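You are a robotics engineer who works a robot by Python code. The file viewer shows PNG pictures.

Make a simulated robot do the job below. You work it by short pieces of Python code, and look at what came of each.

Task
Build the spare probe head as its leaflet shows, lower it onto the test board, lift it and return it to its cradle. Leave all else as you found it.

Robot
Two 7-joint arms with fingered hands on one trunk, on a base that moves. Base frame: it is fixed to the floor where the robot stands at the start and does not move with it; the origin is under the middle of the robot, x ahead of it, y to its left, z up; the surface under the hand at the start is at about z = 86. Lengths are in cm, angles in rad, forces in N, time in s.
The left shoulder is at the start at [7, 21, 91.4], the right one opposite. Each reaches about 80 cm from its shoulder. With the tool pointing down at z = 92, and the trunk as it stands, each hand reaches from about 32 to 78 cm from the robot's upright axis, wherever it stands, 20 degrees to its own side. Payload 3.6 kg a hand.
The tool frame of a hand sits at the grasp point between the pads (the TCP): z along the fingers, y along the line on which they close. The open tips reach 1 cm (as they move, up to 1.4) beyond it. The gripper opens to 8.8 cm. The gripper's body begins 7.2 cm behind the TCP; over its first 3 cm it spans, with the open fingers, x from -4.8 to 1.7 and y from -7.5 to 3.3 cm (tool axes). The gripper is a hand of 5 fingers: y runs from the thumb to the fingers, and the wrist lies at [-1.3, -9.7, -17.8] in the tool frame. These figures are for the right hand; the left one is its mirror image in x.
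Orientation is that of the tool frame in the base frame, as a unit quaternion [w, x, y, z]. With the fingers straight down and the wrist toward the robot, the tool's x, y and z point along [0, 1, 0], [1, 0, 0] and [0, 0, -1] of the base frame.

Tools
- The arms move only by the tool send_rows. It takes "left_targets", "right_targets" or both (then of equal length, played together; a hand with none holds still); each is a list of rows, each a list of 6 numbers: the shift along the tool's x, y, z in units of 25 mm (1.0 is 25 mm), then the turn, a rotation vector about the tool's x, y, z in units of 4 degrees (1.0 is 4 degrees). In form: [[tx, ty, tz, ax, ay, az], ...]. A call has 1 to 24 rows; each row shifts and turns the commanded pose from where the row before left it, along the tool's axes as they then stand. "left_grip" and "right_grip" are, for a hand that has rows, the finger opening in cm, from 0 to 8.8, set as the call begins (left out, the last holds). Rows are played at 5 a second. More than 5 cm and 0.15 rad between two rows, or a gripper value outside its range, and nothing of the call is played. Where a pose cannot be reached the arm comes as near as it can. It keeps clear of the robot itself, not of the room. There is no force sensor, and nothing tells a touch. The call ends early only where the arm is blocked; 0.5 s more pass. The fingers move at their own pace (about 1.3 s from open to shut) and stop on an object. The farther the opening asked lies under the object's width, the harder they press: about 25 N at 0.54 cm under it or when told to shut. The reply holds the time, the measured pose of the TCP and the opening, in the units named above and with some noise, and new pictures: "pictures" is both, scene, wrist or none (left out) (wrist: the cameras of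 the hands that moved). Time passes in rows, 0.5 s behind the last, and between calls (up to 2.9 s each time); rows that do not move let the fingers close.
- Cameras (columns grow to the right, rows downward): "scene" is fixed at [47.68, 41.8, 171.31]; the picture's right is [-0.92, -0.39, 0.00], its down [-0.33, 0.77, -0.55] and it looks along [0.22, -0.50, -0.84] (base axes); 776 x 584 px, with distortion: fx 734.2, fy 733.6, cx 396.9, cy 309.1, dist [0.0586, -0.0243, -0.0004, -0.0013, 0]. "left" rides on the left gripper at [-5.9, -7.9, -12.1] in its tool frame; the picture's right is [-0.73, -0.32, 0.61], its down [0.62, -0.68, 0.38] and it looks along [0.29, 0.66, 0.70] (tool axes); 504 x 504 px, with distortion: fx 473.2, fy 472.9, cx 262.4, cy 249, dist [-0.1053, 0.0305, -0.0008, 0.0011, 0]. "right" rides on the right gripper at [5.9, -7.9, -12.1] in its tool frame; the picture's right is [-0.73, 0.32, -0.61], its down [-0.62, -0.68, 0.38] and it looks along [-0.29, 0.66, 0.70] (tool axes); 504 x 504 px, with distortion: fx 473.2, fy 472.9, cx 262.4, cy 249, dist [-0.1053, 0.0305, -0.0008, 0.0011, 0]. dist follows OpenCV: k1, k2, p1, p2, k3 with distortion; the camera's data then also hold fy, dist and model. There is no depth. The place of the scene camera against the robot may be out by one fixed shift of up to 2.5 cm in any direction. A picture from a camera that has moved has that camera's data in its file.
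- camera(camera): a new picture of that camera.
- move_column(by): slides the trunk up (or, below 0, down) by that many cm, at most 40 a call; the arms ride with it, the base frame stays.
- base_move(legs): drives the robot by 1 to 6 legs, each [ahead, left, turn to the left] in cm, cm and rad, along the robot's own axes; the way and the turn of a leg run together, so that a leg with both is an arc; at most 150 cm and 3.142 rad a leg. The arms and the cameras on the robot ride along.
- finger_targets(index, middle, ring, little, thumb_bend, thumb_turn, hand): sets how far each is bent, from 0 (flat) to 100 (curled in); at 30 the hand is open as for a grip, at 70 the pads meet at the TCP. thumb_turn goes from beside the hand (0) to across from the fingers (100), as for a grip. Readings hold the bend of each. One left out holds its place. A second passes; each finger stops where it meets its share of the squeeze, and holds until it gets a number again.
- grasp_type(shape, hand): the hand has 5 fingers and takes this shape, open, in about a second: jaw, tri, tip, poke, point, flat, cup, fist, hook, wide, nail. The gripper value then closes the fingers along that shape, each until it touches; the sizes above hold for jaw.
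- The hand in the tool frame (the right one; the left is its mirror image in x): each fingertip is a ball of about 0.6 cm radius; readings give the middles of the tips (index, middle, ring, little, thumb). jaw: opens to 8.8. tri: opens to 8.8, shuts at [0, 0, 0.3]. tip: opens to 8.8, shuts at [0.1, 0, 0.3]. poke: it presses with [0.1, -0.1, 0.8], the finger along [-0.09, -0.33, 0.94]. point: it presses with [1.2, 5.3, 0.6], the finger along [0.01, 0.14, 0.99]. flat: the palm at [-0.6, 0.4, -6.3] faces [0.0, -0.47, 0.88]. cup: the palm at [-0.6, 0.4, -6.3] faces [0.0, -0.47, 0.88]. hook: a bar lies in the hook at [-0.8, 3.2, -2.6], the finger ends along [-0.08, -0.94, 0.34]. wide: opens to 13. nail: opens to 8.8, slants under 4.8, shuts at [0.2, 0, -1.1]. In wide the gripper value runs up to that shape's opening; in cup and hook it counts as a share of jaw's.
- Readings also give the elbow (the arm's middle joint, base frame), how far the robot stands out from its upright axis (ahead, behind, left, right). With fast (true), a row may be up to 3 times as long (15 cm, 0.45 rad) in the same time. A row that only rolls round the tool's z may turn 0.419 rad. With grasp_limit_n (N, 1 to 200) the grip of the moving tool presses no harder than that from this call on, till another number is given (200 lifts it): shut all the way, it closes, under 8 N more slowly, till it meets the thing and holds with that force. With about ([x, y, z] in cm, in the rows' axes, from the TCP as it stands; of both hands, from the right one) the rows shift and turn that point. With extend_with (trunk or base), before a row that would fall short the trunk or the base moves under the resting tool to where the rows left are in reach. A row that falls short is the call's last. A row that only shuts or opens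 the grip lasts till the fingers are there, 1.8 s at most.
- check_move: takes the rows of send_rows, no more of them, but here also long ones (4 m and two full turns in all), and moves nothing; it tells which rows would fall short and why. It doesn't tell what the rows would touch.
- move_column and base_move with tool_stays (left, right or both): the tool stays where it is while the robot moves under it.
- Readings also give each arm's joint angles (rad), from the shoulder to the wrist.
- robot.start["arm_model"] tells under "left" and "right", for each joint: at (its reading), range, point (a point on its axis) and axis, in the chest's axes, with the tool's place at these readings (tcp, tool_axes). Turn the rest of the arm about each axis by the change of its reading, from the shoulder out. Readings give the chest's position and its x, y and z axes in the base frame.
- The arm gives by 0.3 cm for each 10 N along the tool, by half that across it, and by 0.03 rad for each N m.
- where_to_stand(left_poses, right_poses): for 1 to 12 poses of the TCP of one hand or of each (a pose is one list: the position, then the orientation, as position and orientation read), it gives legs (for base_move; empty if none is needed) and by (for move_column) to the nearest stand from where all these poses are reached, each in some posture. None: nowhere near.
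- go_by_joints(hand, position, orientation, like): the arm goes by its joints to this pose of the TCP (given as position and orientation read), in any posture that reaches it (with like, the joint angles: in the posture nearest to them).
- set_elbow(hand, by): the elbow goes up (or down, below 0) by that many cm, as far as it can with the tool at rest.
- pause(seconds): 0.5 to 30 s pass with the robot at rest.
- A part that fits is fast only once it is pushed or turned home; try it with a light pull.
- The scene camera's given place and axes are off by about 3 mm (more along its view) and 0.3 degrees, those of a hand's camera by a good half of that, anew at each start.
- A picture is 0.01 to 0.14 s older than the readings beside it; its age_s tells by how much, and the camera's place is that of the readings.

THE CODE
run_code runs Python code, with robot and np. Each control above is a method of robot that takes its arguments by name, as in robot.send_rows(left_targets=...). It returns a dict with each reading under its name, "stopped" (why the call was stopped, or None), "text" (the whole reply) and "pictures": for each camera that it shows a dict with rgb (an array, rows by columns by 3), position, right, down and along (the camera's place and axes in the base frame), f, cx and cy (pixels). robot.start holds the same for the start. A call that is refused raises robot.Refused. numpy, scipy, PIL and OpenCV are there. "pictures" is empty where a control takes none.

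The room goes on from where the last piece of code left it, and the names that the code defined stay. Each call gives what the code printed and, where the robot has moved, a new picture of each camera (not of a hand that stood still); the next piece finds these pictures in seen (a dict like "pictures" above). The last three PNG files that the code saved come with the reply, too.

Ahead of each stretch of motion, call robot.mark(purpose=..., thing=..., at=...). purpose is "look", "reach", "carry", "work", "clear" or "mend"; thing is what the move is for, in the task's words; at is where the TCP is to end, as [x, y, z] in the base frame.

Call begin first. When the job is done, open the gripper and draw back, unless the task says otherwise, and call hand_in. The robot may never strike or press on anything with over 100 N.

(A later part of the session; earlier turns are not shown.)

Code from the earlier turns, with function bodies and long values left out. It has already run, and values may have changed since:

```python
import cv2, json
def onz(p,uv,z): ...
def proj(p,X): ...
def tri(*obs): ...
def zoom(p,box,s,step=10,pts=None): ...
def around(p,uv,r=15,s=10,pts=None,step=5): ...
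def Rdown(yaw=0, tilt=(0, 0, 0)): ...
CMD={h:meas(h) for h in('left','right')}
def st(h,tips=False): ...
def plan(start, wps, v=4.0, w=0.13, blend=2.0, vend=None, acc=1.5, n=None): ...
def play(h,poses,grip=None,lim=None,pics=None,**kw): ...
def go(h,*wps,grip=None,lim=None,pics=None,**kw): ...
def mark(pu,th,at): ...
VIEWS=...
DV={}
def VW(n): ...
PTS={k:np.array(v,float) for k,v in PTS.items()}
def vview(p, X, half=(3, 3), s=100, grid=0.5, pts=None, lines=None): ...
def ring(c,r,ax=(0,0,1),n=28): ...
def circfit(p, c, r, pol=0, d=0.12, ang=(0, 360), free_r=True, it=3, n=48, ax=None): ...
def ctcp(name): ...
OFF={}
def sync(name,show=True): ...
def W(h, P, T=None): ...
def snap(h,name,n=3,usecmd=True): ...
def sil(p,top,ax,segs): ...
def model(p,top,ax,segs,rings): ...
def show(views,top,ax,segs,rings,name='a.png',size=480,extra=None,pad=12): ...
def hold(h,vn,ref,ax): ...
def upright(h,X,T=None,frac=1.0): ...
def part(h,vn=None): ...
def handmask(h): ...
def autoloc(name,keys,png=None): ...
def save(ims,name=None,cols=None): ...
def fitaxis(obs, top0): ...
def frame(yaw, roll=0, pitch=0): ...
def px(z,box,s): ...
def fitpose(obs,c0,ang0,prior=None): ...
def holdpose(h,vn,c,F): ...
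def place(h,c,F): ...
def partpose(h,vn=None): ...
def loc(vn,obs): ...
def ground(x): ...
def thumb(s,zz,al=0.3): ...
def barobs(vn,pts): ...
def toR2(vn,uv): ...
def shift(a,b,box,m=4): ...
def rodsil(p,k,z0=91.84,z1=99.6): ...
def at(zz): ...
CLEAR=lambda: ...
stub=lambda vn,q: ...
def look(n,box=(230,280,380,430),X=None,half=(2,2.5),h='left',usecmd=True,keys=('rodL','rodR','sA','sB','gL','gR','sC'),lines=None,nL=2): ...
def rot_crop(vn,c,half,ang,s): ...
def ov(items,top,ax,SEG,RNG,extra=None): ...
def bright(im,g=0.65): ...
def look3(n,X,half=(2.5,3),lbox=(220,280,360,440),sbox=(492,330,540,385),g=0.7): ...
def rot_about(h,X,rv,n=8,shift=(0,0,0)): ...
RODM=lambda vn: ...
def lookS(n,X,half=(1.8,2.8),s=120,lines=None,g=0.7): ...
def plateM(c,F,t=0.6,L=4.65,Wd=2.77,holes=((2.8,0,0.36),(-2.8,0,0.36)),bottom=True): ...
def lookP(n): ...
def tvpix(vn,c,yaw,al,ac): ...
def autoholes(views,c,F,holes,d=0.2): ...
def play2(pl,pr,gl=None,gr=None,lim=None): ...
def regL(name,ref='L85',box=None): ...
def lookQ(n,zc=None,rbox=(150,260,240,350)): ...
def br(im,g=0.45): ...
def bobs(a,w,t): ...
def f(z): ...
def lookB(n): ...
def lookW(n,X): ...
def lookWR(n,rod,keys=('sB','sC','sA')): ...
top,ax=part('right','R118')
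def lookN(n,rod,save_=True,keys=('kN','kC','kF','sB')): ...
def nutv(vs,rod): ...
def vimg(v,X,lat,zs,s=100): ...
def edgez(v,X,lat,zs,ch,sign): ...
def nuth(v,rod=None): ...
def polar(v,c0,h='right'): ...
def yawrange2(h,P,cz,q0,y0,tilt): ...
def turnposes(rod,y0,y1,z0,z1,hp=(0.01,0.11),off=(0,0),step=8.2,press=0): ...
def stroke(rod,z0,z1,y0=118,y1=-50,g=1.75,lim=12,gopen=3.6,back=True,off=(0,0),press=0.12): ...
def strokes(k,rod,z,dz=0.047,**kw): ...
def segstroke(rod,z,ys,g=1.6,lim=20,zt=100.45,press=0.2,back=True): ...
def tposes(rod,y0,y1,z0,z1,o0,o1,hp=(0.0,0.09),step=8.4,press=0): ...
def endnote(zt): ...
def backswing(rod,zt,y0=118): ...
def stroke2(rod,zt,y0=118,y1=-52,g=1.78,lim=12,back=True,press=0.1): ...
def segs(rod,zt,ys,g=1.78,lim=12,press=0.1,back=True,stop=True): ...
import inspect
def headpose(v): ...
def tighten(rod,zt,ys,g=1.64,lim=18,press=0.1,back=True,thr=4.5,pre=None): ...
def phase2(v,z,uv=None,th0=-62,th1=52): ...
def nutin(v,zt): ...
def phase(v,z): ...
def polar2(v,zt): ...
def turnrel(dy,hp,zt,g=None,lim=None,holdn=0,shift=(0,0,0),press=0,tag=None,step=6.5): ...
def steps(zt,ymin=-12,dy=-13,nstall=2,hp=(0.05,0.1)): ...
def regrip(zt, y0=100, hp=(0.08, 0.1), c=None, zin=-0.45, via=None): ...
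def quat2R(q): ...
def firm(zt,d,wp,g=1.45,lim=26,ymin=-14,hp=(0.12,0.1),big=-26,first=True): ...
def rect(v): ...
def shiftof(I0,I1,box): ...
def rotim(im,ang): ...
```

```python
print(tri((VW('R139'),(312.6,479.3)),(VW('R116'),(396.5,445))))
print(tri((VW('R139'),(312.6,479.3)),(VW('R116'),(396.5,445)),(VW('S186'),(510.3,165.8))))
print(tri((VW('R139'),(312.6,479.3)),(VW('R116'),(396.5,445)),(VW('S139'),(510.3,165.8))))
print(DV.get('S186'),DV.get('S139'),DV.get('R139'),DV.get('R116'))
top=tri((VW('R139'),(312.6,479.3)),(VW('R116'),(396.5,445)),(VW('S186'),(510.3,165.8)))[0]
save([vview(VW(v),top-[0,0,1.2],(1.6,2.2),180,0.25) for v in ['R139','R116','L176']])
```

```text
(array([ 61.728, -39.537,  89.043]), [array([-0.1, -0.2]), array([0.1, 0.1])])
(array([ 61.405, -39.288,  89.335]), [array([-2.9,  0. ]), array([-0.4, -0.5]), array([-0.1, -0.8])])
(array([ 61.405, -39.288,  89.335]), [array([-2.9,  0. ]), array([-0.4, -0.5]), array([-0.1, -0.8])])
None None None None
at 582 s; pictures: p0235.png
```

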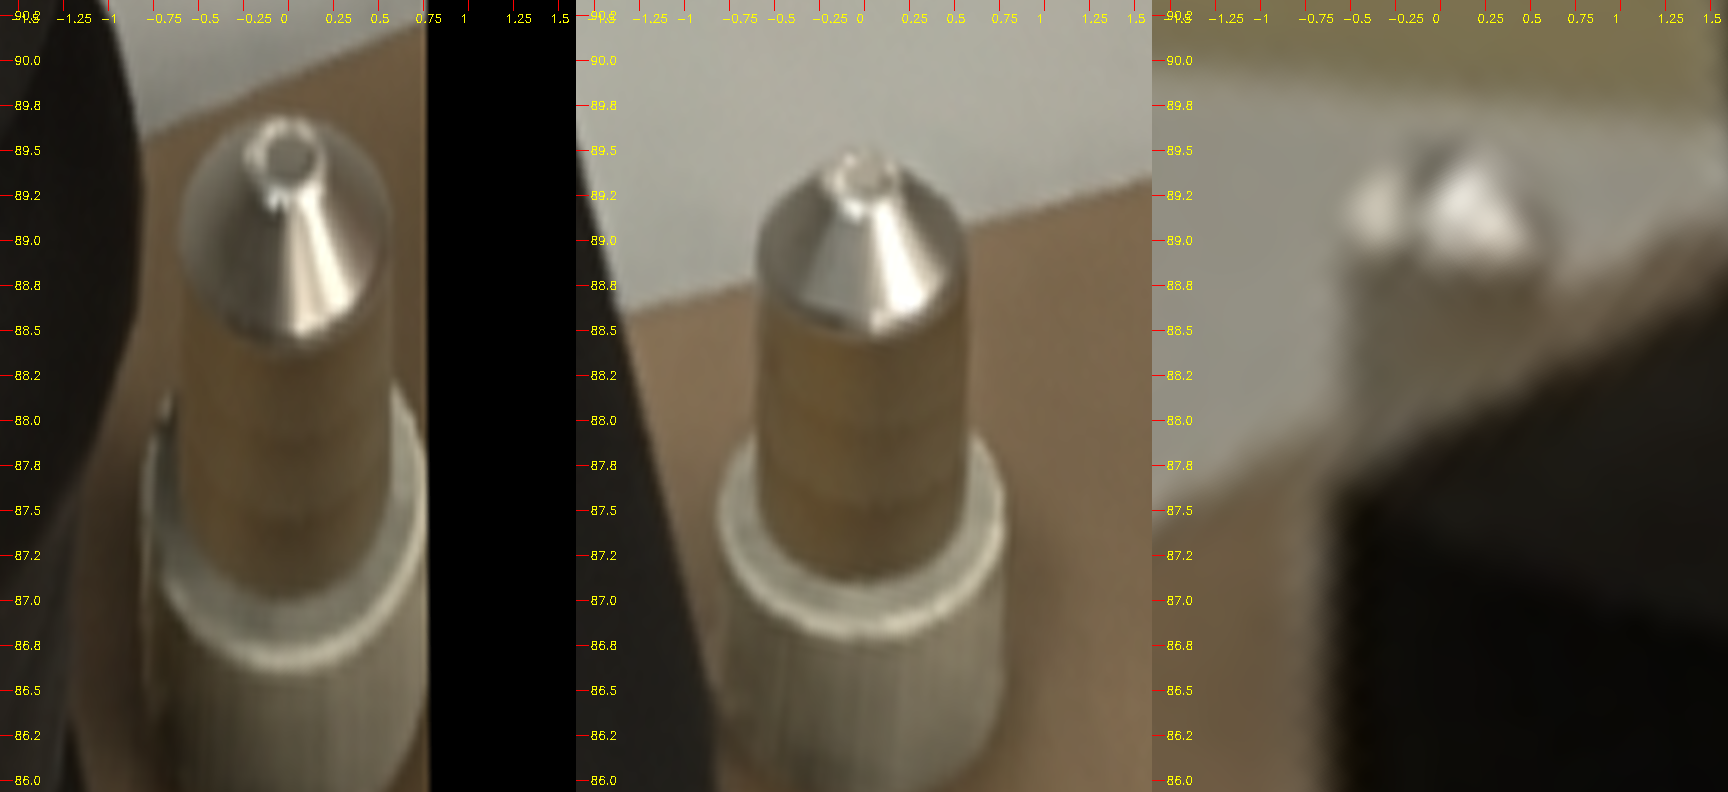

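```python
SSEG=[(0.42,1.85,0.59),(1.85,2.68,0.8)]; SRING=[(0,0.18),(0.42,0.59),(1.85,0.59),(1.85,0.8),(2.68,0.8)]
Z=np.array([0,0,1.])
s1=np.array([61.42,-39.3,89.4]); s2=onz(VW('S186'),(543.7,183.6),89.4)+ (s1-onz(VW('S186'),(510.3,165.8),89.4)); print(s1,s2,onz(VW('S186'),(510.3,165.8),89.4))
show(['R139','R116','S186','L176'],s1,Z,SSEG,SRING)
show(['R116','S186','R167','R172'],s2,Z,SSEG,SRING)
# which stored views see the knob?
k0=np.array([56.5,-44,91]); m=handmask('right')
for k,(h,p) in VIEWS.items():
    if h=='right':
        q=VW(k); uv=proj(q,k0)
        if 15<uv[0]<490 and 15<uv[1]<490 and (k0-q['position'])@q['along']>5 and not m[int(uv[1]),int(uv[0])] and np.linalg.norm(k0-q['position'])<42: print(k,uv.round(),np.linalg.norm(k0-q['position']).round())
```

```text
[ 61.42 -39.3   89.4 ] [ 55.671 -37.788  89.4  ] [ 61.329 -39.079  89.4  ]
at 582 s; pictures: p0236.png, p0237.png
```

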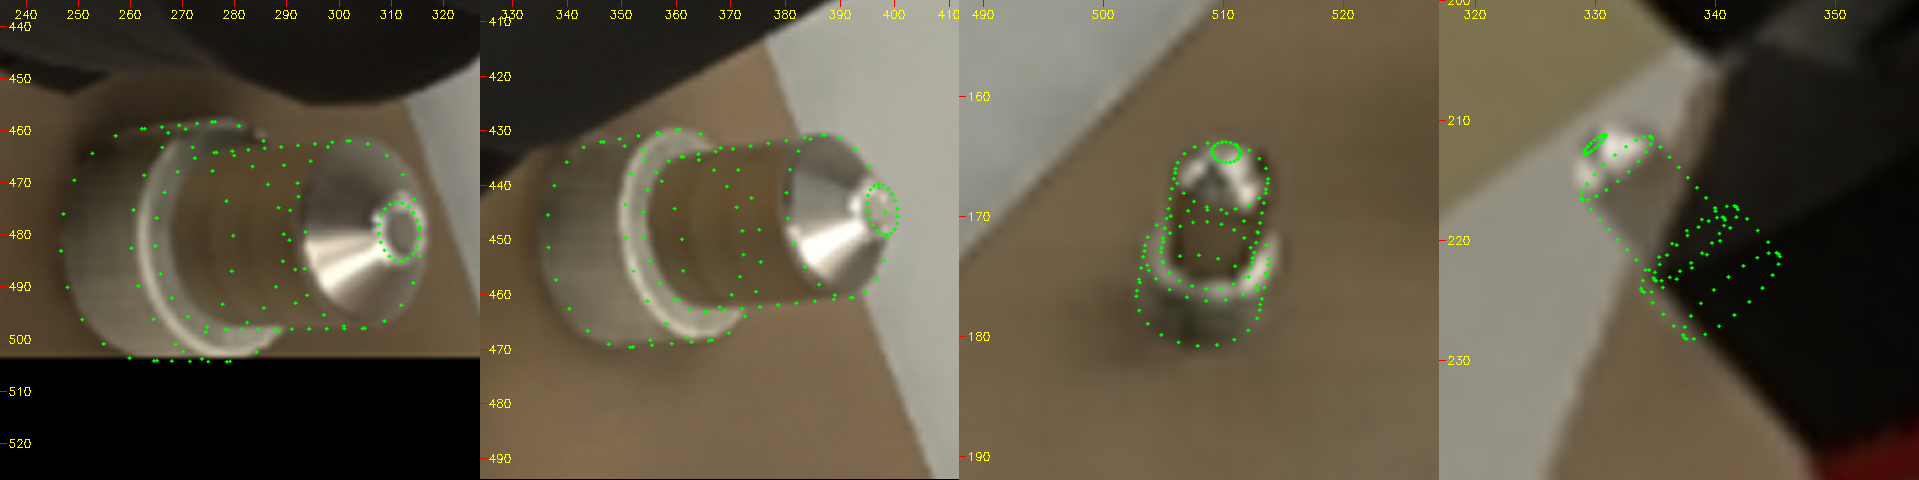

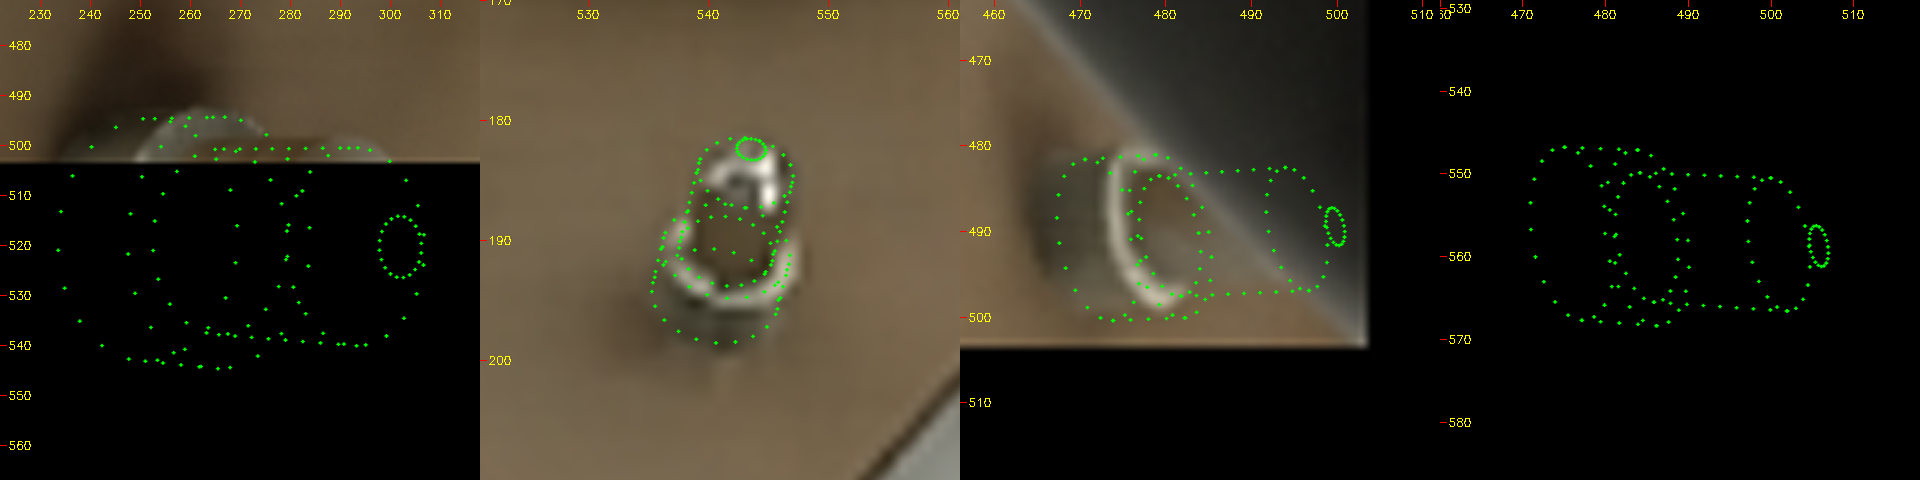

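```python
s2=np.array([55.63,-37.72,89.4])
dS=s1-onz(VW('S186'),(510.3,165.8),89.4)
kb=onz(VW('S186'),(547.6,162.3),86.72); print(kb)
KSEG=[(0,2.4,1.75),(2.4,4.8,0.98),(4.8,5.7,0.98)]; KRING=[(0,1.75),(2.4,1.75),(4.8,0.98),(5.7,0.98)]
kt=tri((VW('S186'),(553.6,136.8)),(VW('L178'),proj(VW('L178'),np.r_[kb[:2],92.4])))[0]; print(kt)
show(['S186','L178','L160'],np.r_[kb[:2],92.4],Z,KSEG,KRING,size=620,pad=6)
```

```text
[ 56.67 -44.75  86.72]
[ 56.643 -44.305  92.48 ]
at 582 s; pictures: p0238.png
```

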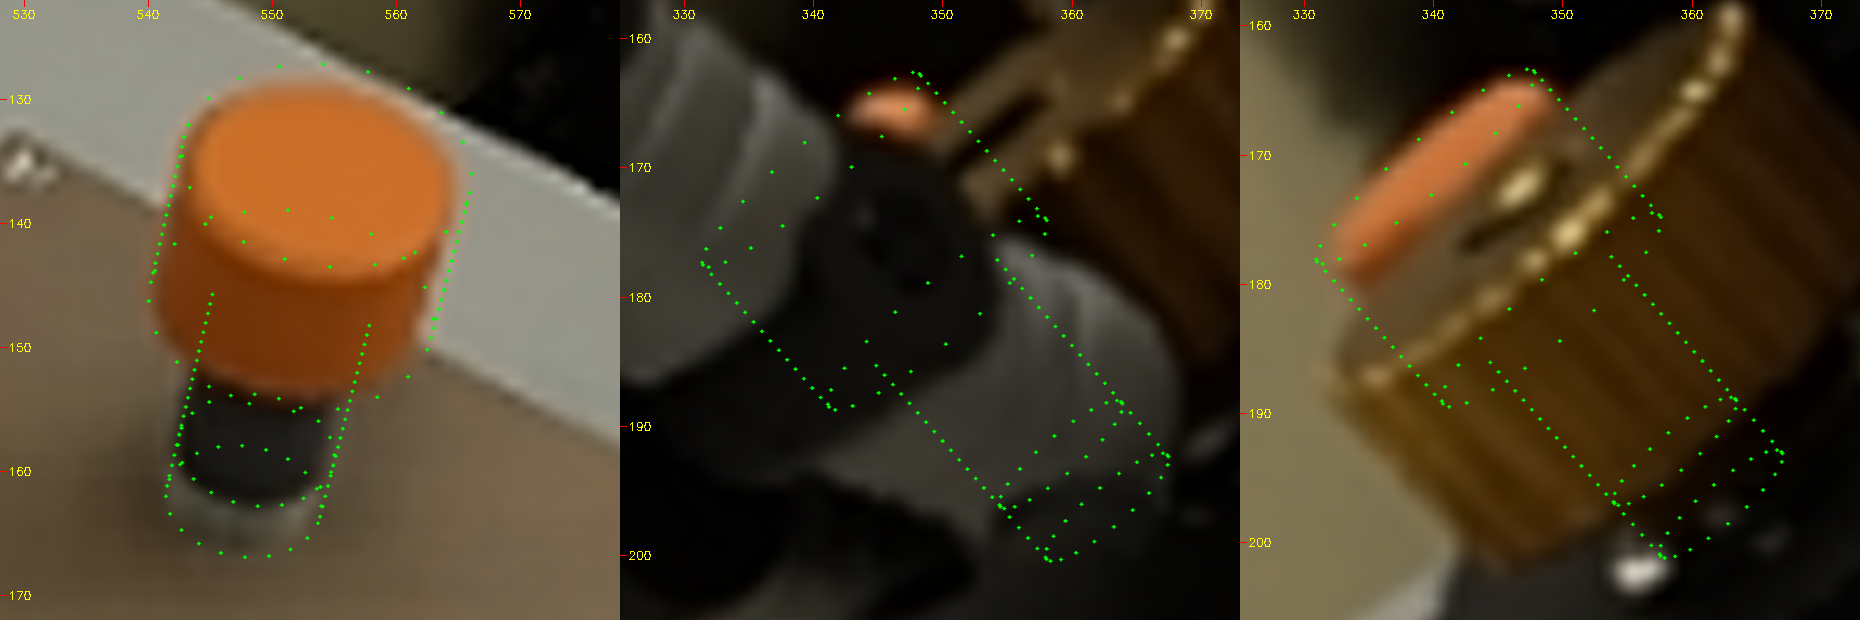

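```python
sync('R186'); OFF['right']=(np.array([-0.22,-0.05,0.18]),np.eye(3))
T=Rdown(-15.5); P0,T0=CMD['right']
Ph=s1-T@np.array([0,0.1,0])+[0,0,1.6]
mark('reach','far steel fitting',s1-[0,0,0.6])
ps=plan(CMD['right'],[(P0+[0,0,2.9],T0),(np.array([53.2,-7,103.2]),Rdown(8)),W('right',Ph+[-0.6,2.5,2.5],T),W('right',Ph,T)],v=4.0,blend=2.2)
play('right',[CMD['right']]*2+ps,grip=3.0)
snap('right','R187',4); snap('left','L187',4); regL('L187'); sync('R187'); st('right',True)
show(['R187'],s1,Z,SSEG,SRING,size=800)
```

```text
R186 tcp [ 51.587   2.335 100.021] yaw 14.0 off [-0.244 -0.033  0.096] [-0.17  0.01  0.02] reading-cam [-0.117  0.025 -0.001]
shift 0.29 1.69 q 0.9
R187 tcp [ 61.243 -39.229  91.079] yaw -15.6 off [-0.3   -0.006  0.259] [-0.12  0.1  -0.14] reading-cam [-0.153 -0.001  0.141]
right t 587.9 p [ 61.09 -39.23  91.22] yaw -15.7 err [-0.454 -0.007  0.4  ] rot [-0.23  0.11 -0.19] w 3.05 q [2.039, 1.038, -2.176, 1.527, 1.321, -0.916, 0.874] cz 107.19
  tips [[0.73, 2.01, 0.32], [-0.82, 2.14, 0.28], [-2.08, -0.54, -4.7], [-2.99, -0.65, -5.22], [0.03, -2.09, 0.19]] bend [57.0, 57.0, 95.0, 96.0, 56.0, 100.0]
at 588 s; pictures: scene, right, p0239.png
```

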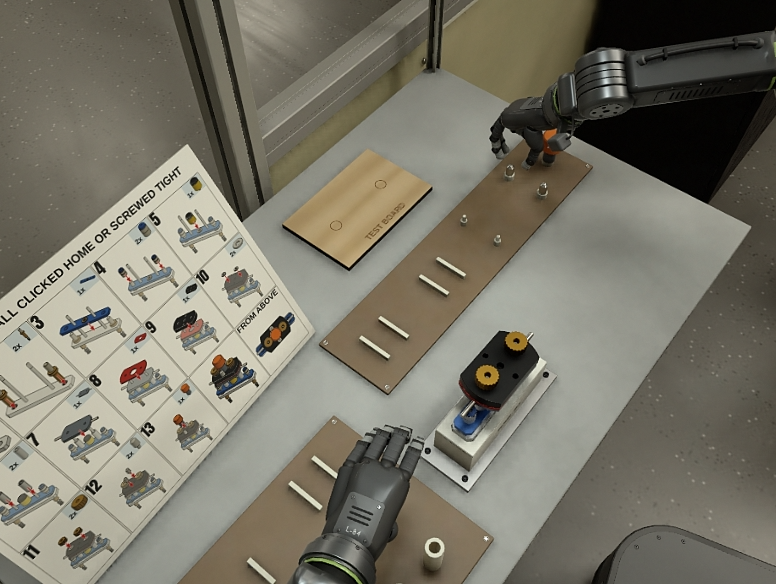

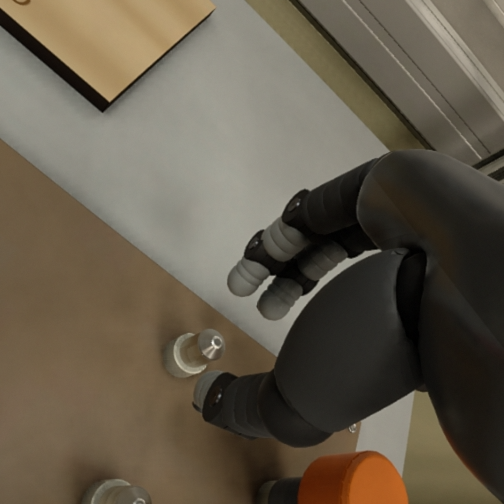

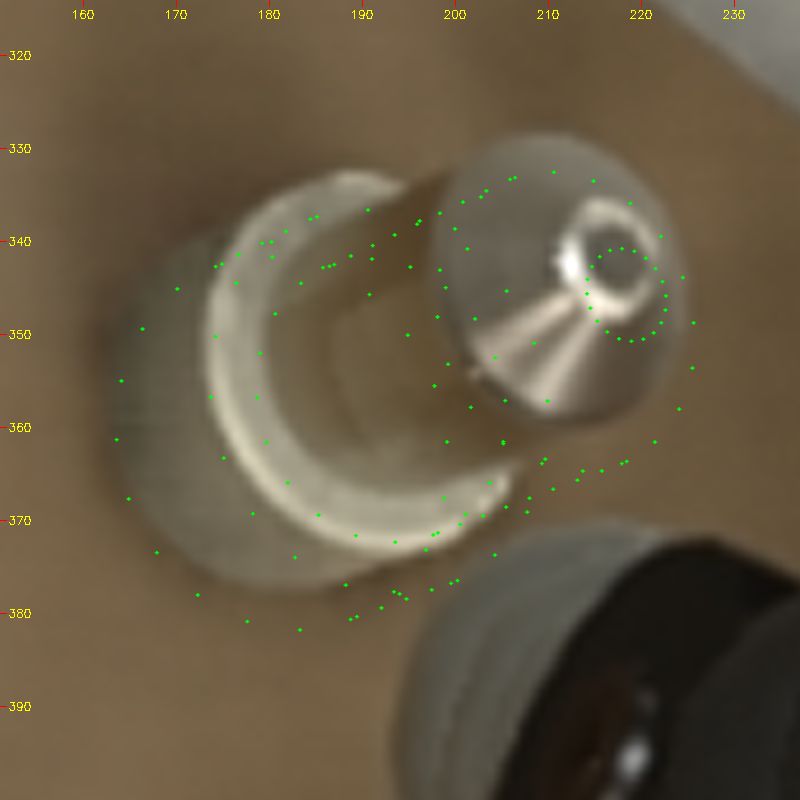

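```python
p=VW('R187'); s1n=onz(p,(216.7,342.2),89.38); print(s1n-s1)
c,r=circfit(p,s1n-[0,0,0.4],0.59,d=0.1); print(c-s1n,r); c2,r2=circfit(p,s1n-[0,0,1.83],0.8,d=0.1,ang=(60,250)); print(c2-s1n,r2)
s1n[:2]=(s1n[:2]+c[:2])/2
T=Rdown(-15.5); Pg=s1n-T@np.array([0,0.1,0]); Pg[2]=88.82
go('right',W('right',Pg,T),grip=2.0,v=1.5,acc=0.6)
snap('right','R188',3); sync('R188'); p=VW('R188'); tp=onz(p,proj(p,s1n),89.38); c,r=circfit(p,s1n-[0,0,0.4],0.59,d=0.15); P,Tm=ctcp('R188'); print('in hand',Tm.T@(c-P),r)
show(['R188'],s1n,Z,SSEG,SRING,size=800,pad=30); st('right',True)
```

```text
[ 0.109  0.078 -0.02 ]
[ 0.044 -0.017 -0.4  ] 0.5837934453797665
[ 0.038 -0.009 -1.83 ] 0.7913091925898306
R188 tcp [ 61.444 -39.285  88.747] yaw -15.6 off [-0.312 -0.087  0.186] [-0.23  0.17 -0.23] reading-cam [-0.124  0.015  0.093]
in hand [ 0.093  0.169 -0.233] 0.5559713796369262
right t 589.3 p [ 61.32 -39.27  88.84] yaw -15.7 err [-0.436 -0.072  0.279] rot [-0.35  0.22 -0.33] w 1.96 q [1.922, 1.051, -2.096, 1.517, 1.253, -0.897, 0.895] cz 107.53
  tips [[0.68, 1.64, 0.24], [-0.68, 1.59, 0.42], [-2.12, -0.53, -4.61], [-3.12, -0.7, -5.26], [-0.05, -1.78, 0.22]] bend [60.0, 61.0, 95.0, 96.0, 61.0, 100.0]
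at 589 s; pictures: scene, right, p0240.png
```

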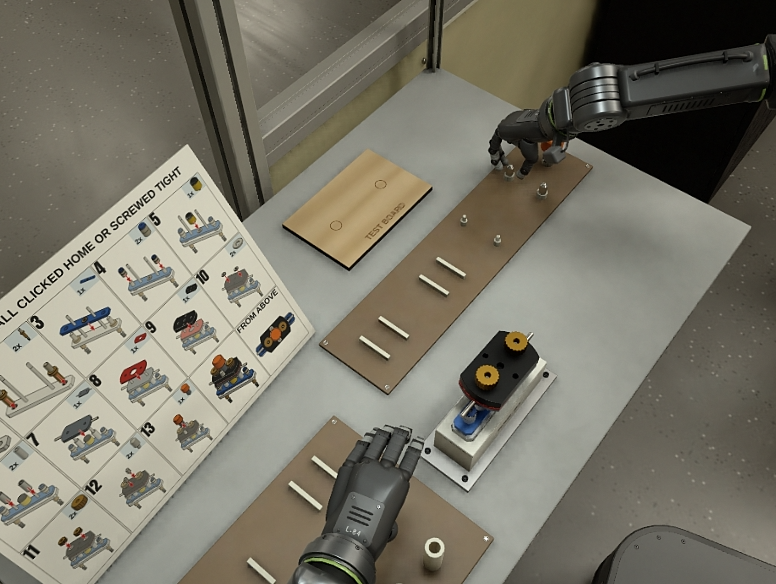

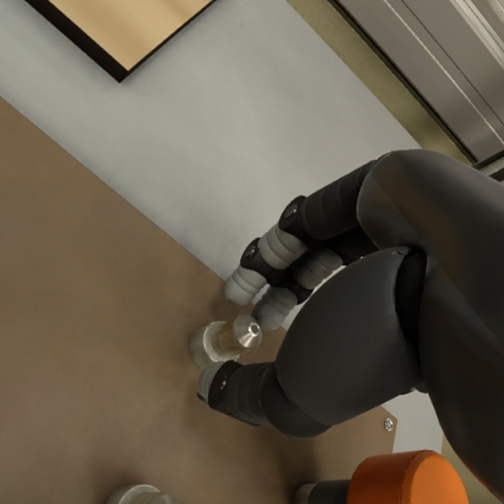

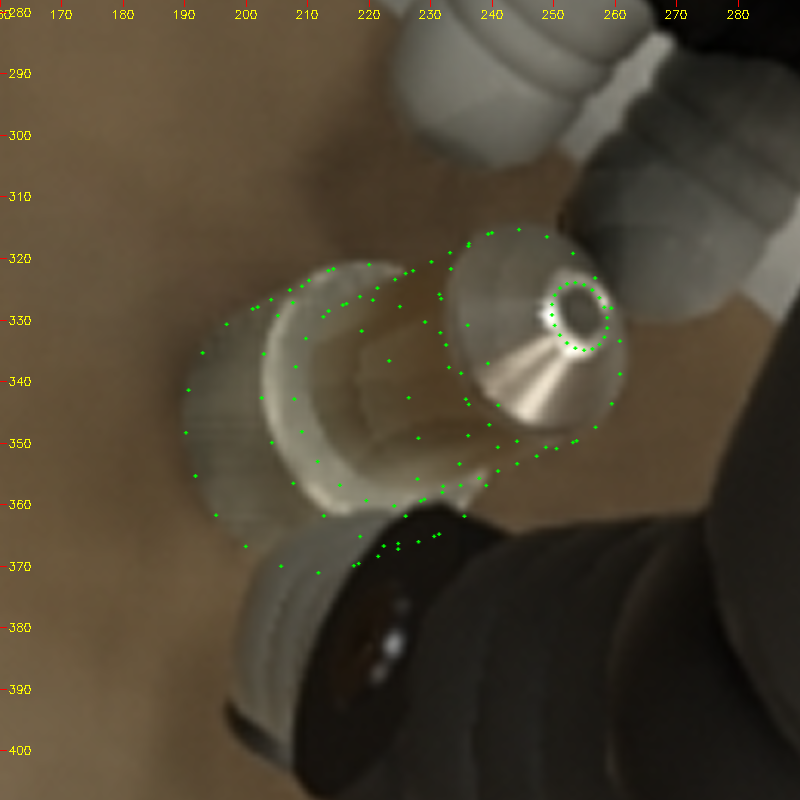

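```python
P,T=CMD['right']; P=P+T@np.array([0.07,0.04,-0.03])
play('right',[(P,T)]*4,grip=0.58,lim=8)
snap('right','R189',3); st('right',True)
mark('carry','far steel fitting',[52.8,-0.6,99.9])
go('right',(P+[0,0,2.6],T),v=1.0,acc=0.35,vend=1.0)
snap('right','R190',5); snap('left','L190',4); regL('L190'); snap('scene','S190',4); st('right',True)
save([zoom(VW(v),(190,280,300,390),8) for v in ['R189','R190']])
```

```text
right t 591.3 p [ 61.35 -39.19  88.87] yaw -15.7 err [-0.463 -0.049  0.279] rot [-0.35  0.22 -0.33] w 0.55 q [1.92, 1.047, -2.096, 1.515, 1.253, -0.897, 0.899] cz 107.53
  tips [[0.71, 0.83, 0.29], [-0.82, 0.88, 0.37], [-2.14, -0.54, -5.24], [-2.96, -0.6, -5.67], [0.04, -1.01, 0.25]] bend [68.0, 67.0, 100.0, 100.0, 67.0, 100.0]
shift 0.3 1.7 q 0.9
right t 592.7 p [ 61.41 -39.11  91.43] yaw -15.7 err [-0.403  0.031  0.239] rot [-0.35  0.22 -0.33] w 0.54 q [1.96, 1.052, -2.066, 1.517, 1.286, -0.955, 0.86] cz 107.53
  tips [[0.71, 0.83, 0.29], [-0.82, 0.88, 0.37], [-2.08, -0.42, -5.12], [-3.1, -0.67, -5.61], [0.09, -0.98, 0.33]] bend [68.0, 67.0, 99.0, 100.0, 67.0, 100.0]
at 593 s; pictures: scene, right, p0241.png
```

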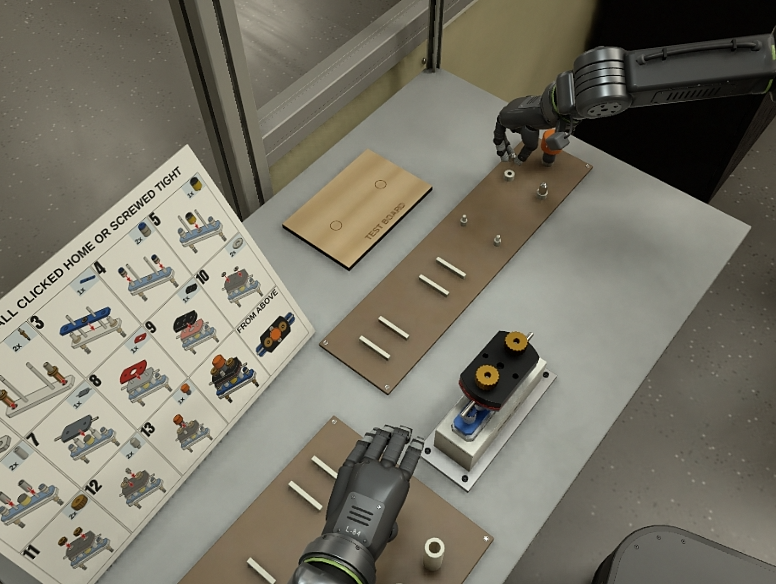

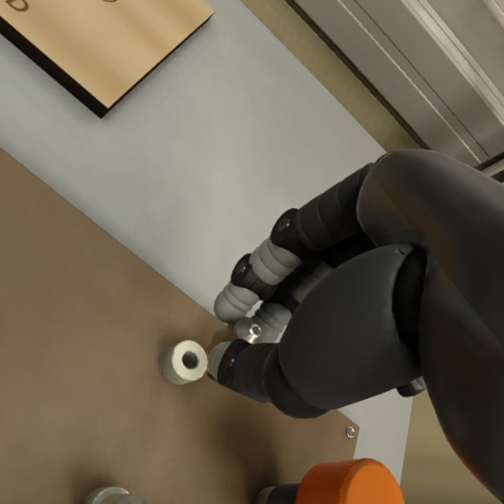

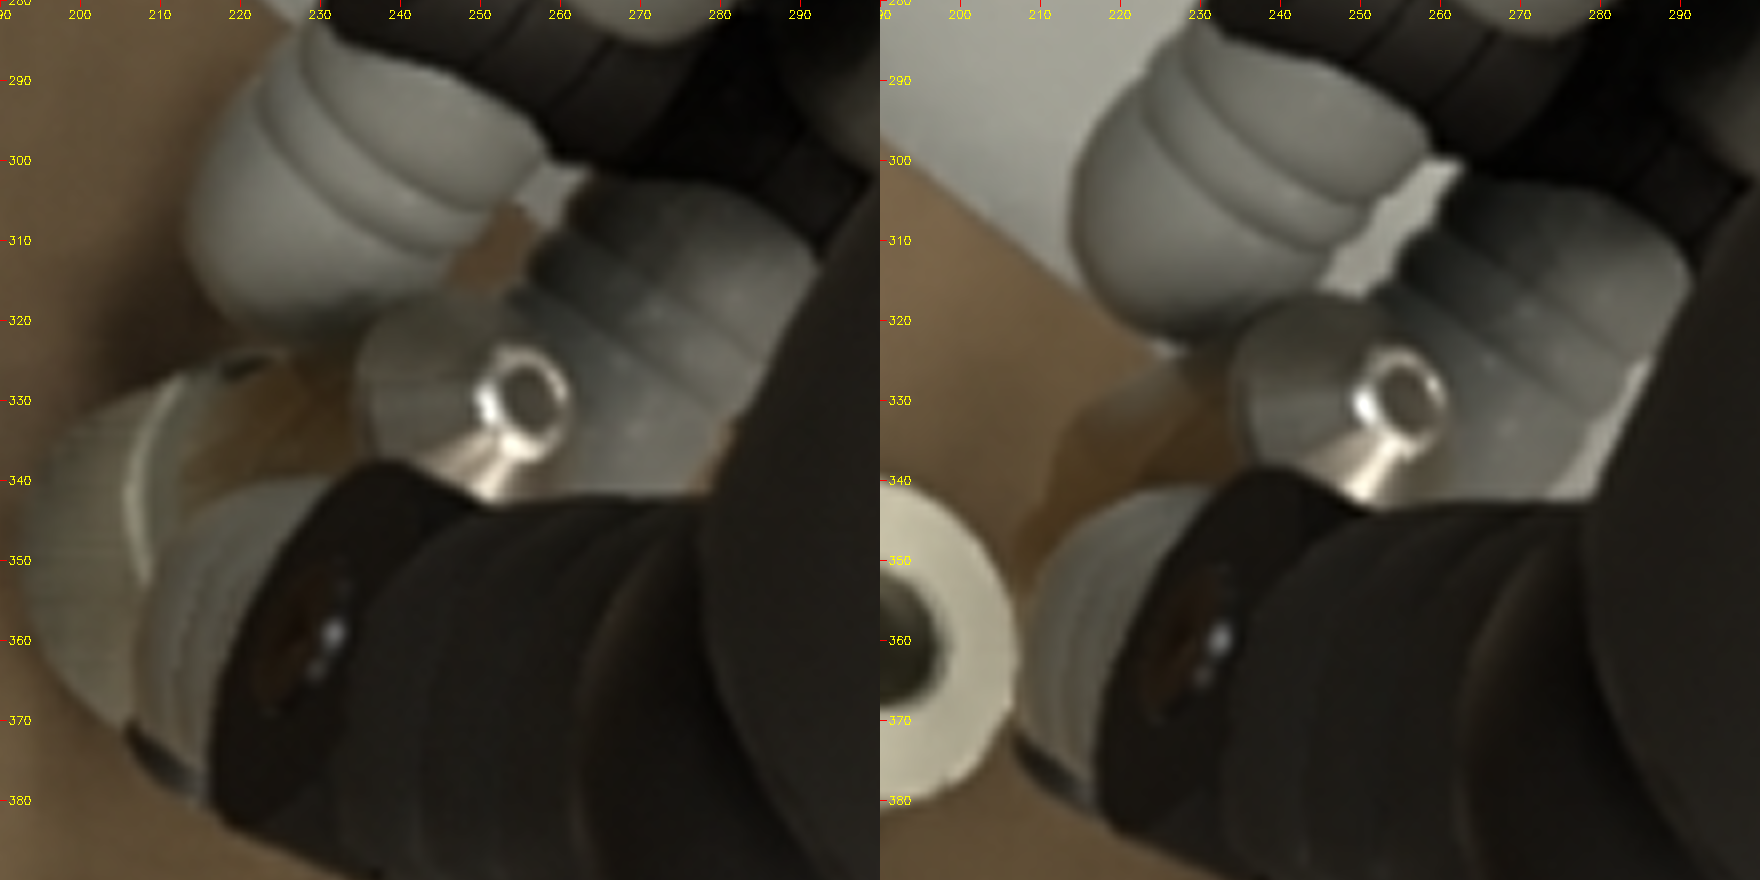

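```python
sync('R189'); top=onz(VW('R189'),(255.7,329.6),89.38); print(top); hold('right','R189',top,Z)
FSEG=[(0.42,1.83,0.59),(1.85,2.55,0.3)]; FRING=[(0,0.18),(0.42,0.59),(1.83,0.59),(2.55,0.3)]
OFF['right']=(np.array([-0.28,-0.05,0.18]),np.eye(3))
tgt=PTS['kF']+[0,0,1.83+1.35]; Pq,Tq=upright('right',tgt,Rdown(-15.5)); print(Pq)
P0,T0=CMD['right']
go('right',(P0+[-1,5,5],T0),(Pq+[1.5,-7,1.6],Tq),(Pq+[0,0,1.0],Tq),(Pq,Tq),v=3.6,blend=3.0,acc=0.9)
snap('right','R191',5); snap('left','L191',5); regL('L191'); autoloc('R191',('kN','kC','kF','sB'),png='x'); sync('R191'); st('right',True)
top,ax=part('right','R191'); print(top-PTS['kF'],ax)
save([br(zoom(VW('R191'),(150,280,300,420),6,10,pts=proj(VW('R191'),np.r_[model(VW('R191'),top,ax,FSEG,FRING),ring(PTS['kF'],0.32,n=16)])),0.5),br(vview(VW('L191'),PTS['kF']+[0,0,1.5],(2.5,2.4),175,0.25,lines=[model(VW('L191'),top,ax,FSEG,FRING)]),0.5)])
```

```text
R189 tcp [ 61.522 -39.17   88.802] yaw -15.6 off [-0.291 -0.029  0.211] [-0.22  0.14 -0.25] reading-cam [-0.172 -0.02   0.068]
[ 61.672 -39.213  89.38 ]
held (array([-0.003,  0.156, -0.578]), array([-0.002, -0.   , -1.   ]))
[ 53.028  -0.536 101.038]
shift 0.29 0.49 q 0.91
R191 dv [-0.19  0.12  0.  ] [-0.01 -0.09 -0.1 ] {'kN': 1.4, 'kC': 0.5, 'sB': 0.7}
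R191 tcp [ 52.616  -0.49  101.199] yaw -15.7 off [-0.412  0.046  0.161] [-0.11  0.01 -0.24] reading-cam [ 0.104 -0.03   0.111]
right t 597.3 p [ 52.72  -0.52 101.31] yaw -15.7 err [-0.308  0.016  0.272] rot [-0.13  0.07 -0.19] w 0.54 q [2.313, 0.201, -2.07, 1.719, 1.6, -1.248, 1.703] cz 107.37
  tips [[0.84, 0.89, 0.3], [-0.74, 0.91, 0.42], [-2.02, -0.57, -4.78], [-3.07, -0.68, -5.19], [-0.03, -1.06, 0.27]] bend [68.0, 67.0, 96.0, 97.0, 68.0, 100.0]
[-0.132  0.097  3.161] [0.    0.002 1.   ]
at 597 s; pictures: scene, right, p0242.png, p0243.png
```

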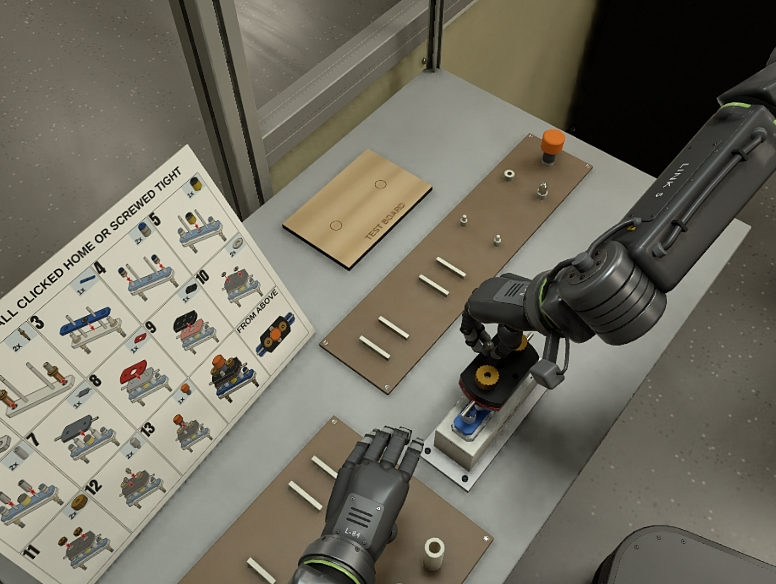

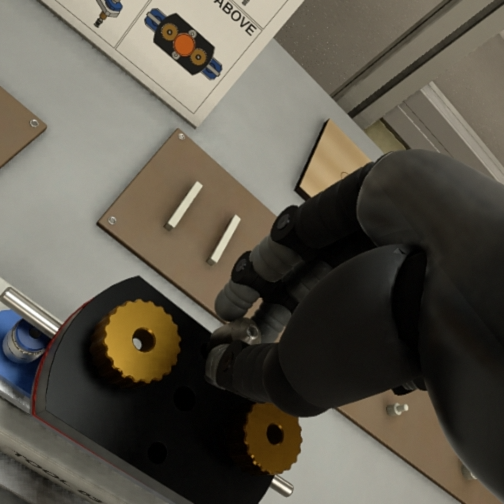

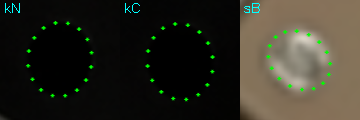

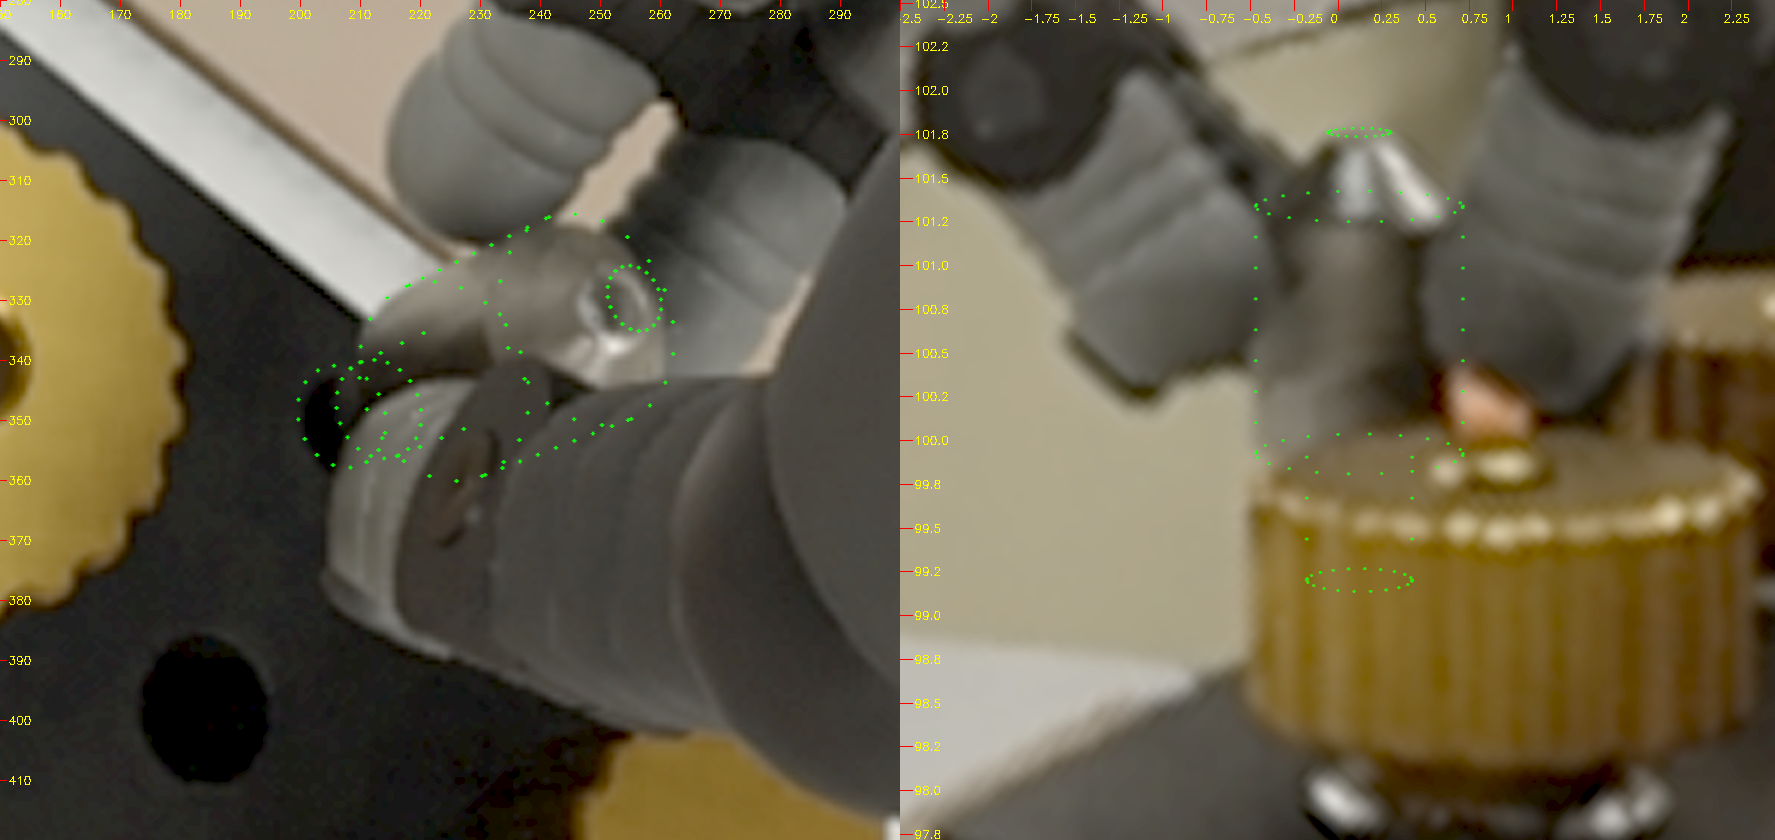

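```python
def headfit(v,keys=('kN','kC','kF','nL','nR'),show_=True):
    # head pose (centre, yaw) in this view's own frame from holes and nut bores
    p=dict(VW(v)); p['rgb']=br(p['rgb'],0.45); m=handmask('right'); Fq=frame(-15.5)
    nom={'kN':(0,-2.07,98.6,0.32),'kC':(0,0,98.6,0.43),'kF':(0,2.07,98.6,0.32),'nL':(2.8,0,100.44,0.35),'nR':(-2.8,0,100.42,0.35)}
    al=np.array([np.sin(np.radians(15.5)),np.cos(np.radians(15.5)),0]); ac=np.array([al[1],-al[0],0]); A=[];B=[];ims=[]
    for k in keys:
        a,b,z,r0=nom[k]; c0=np.r_[PTS['kC'][:2],z]+a*al+b*ac; uv=proj(p,c0)
        if not(12<uv[0]<492 and 12<uv[1]<492): continue
        c,r=circfit(p,c0,r0,d=0.2,pol=1 if k[0]=='k' else 0); c,r=circfit(p,c,r0,d=0.08,pol=1 if k[0]=='k' else 0)
        print(k,(c-c0).round(2)[:2],'r %.2f'%r); ims.append(around(p,proj(p,c),18,6,pts=proj(p,ring(c,r,n=16)),step=0))
        if abs(r-r0)<0.05: A.append((a,b)); B.append(c-c0)
    A=np.array(A); B=np.array(B)
    M=np.concatenate([[[1,0,-(a*al+b*ac)[1]],[0,1,(a*al+b*ac)[0]]] for a,b in A]); x=np.linalg.lstsq(np.r_[M,[[0,0,1.0]]],np.r_[B[:,:2].ravel(),0],rcond=None)[0]
    print('head shift',x[:2].round(3),'dyaw %.2f'%np.degrees(x[2]))
    if show_: save(ims)
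    return {k:np.r_[PTS['kC'][:2]+x[:2],z]+(a*al+b*ac)+x[2]*np.cross(Z,a*al+b*ac) for k,(a,b,z,r) in nom.items()}
H=headfit('R191',('kN','kC','nL','nR')); print(H['kF'])
p=VW('R191'); top0,ax0=part('right','R191')
tp=onz(p,(252.2,330.9),top0[2]-0.05); print('top',tp,tp-top0)
sh=top0-1.83*Z; ax=tp-(sh-0.05*Z); ax/=np.linalg.norm(ax); print(ax)
save([br(zoom(p,(190,300,275,375),11,10,pts=proj(p,np.r_[model(p,tp,ax,FSEG,FRING),ring(H['kF'],0.32,n=16)])),0.45),br(vview(VW('L191'),PTS['kF']+[0,0,2.3],(1.5,1.5),270,0.25,lines=[model(VW('L191'),tp,ax,FSEG,FRING)]),0.5)])
```

```text
kN [ 0.05 -0.01] r 0.33
kC [-0.   -0.03] r 0.42
nL [ 0.03 -0.09] r 0.37
nR [-0.03  0.04] r 0.33
head shift [ 0.01  -0.032] dyaw -0.93
[52.899 -0.694 98.6  ]
top [ 52.7    -0.44  101.727] [-0.066  0.093 -0.05 ]
[-0.036  0.051  0.998]
at 597 s; pictures: p0244.png, p0245.png
```

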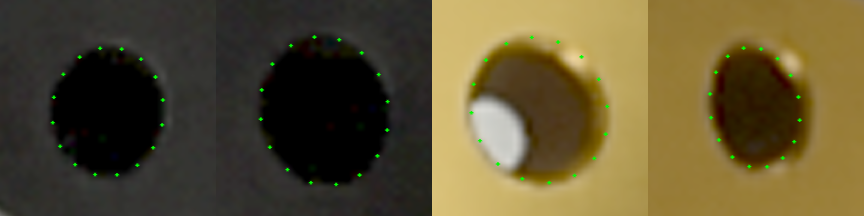

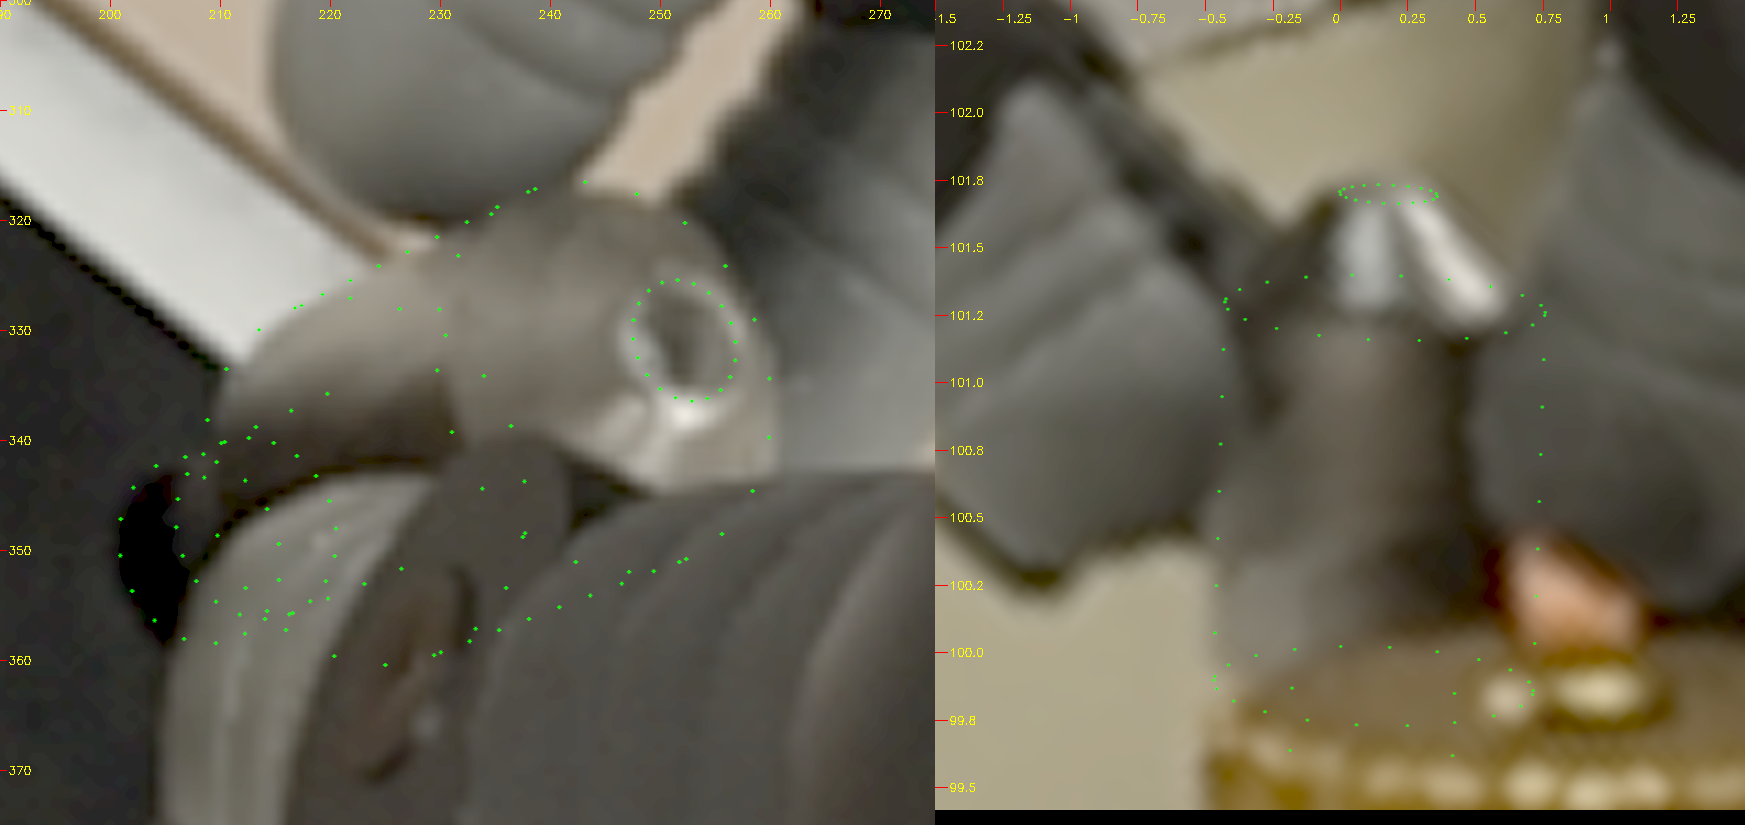

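```python
hold('right','R191',tp,ax); KF=H['kF'].copy()
Pq,Tq=upright('right',KF+[0,0,2.55+0.15],frac=0.8)
go('right',(Pq,Tq),n=3)
def lookF(n,key,keys):
    snap('right',f'R{n}',5); snap('left',f'L{n}',4); regL(f'L{n}'); DV[f'R{n}']=DV['R191'].copy(); H=headfit(f'R{n}',keys,show_=False); sync(f'R{n}')
    top,ax=part('right',f'R{n}'); p=VW(f'R{n}'); print('peg-hole',top-2.55*ax-H[key],ax)
    save([br(zoom(p,(190,300,275,375),11,10,pts=proj(p,np.r_[model(p,top,ax,FSEG,FRING),ring(H[key],0.32,n=16)])),0.45),br(vview(VW(f'L{n}'),PTS[key]+[0,0,1.4],(1.8,1.9),220,0.25,lines=[model(VW(f'L{n}'),top,ax,FSEG,FRING)]),0.5)])
    return H,top,ax
H,top,ax=lookF(192,'kF',('kN','kC','nL','nR'))
```

```text
held (array([ 0.069,  0.068, -0.528]), array([ 0.035, -0.048, -0.998]))
shift -0.19 0.59 q 0.92
kN [0.03 0.05] r 0.33
kC [-0.02  0.03] r 0.43
nL [ 0.02 -0.02] r 0.37
nR [-0.05  0.09] r 0.33
head shift [-0.009  0.031] dyaw -0.88
R192 tcp [ 52.796  -0.712 100.805] yaw -15.6 off [-0.416  0.057  0.193] [-0.24 -0.07 -0.16] reading-cam [ 0.094 -0.108 -0.015]
peg-hole [ 0.036 -0.084  0.182] [-0.008  0.013  1.   ]
at 598 s; pictures: scene, right, p0246.png
```

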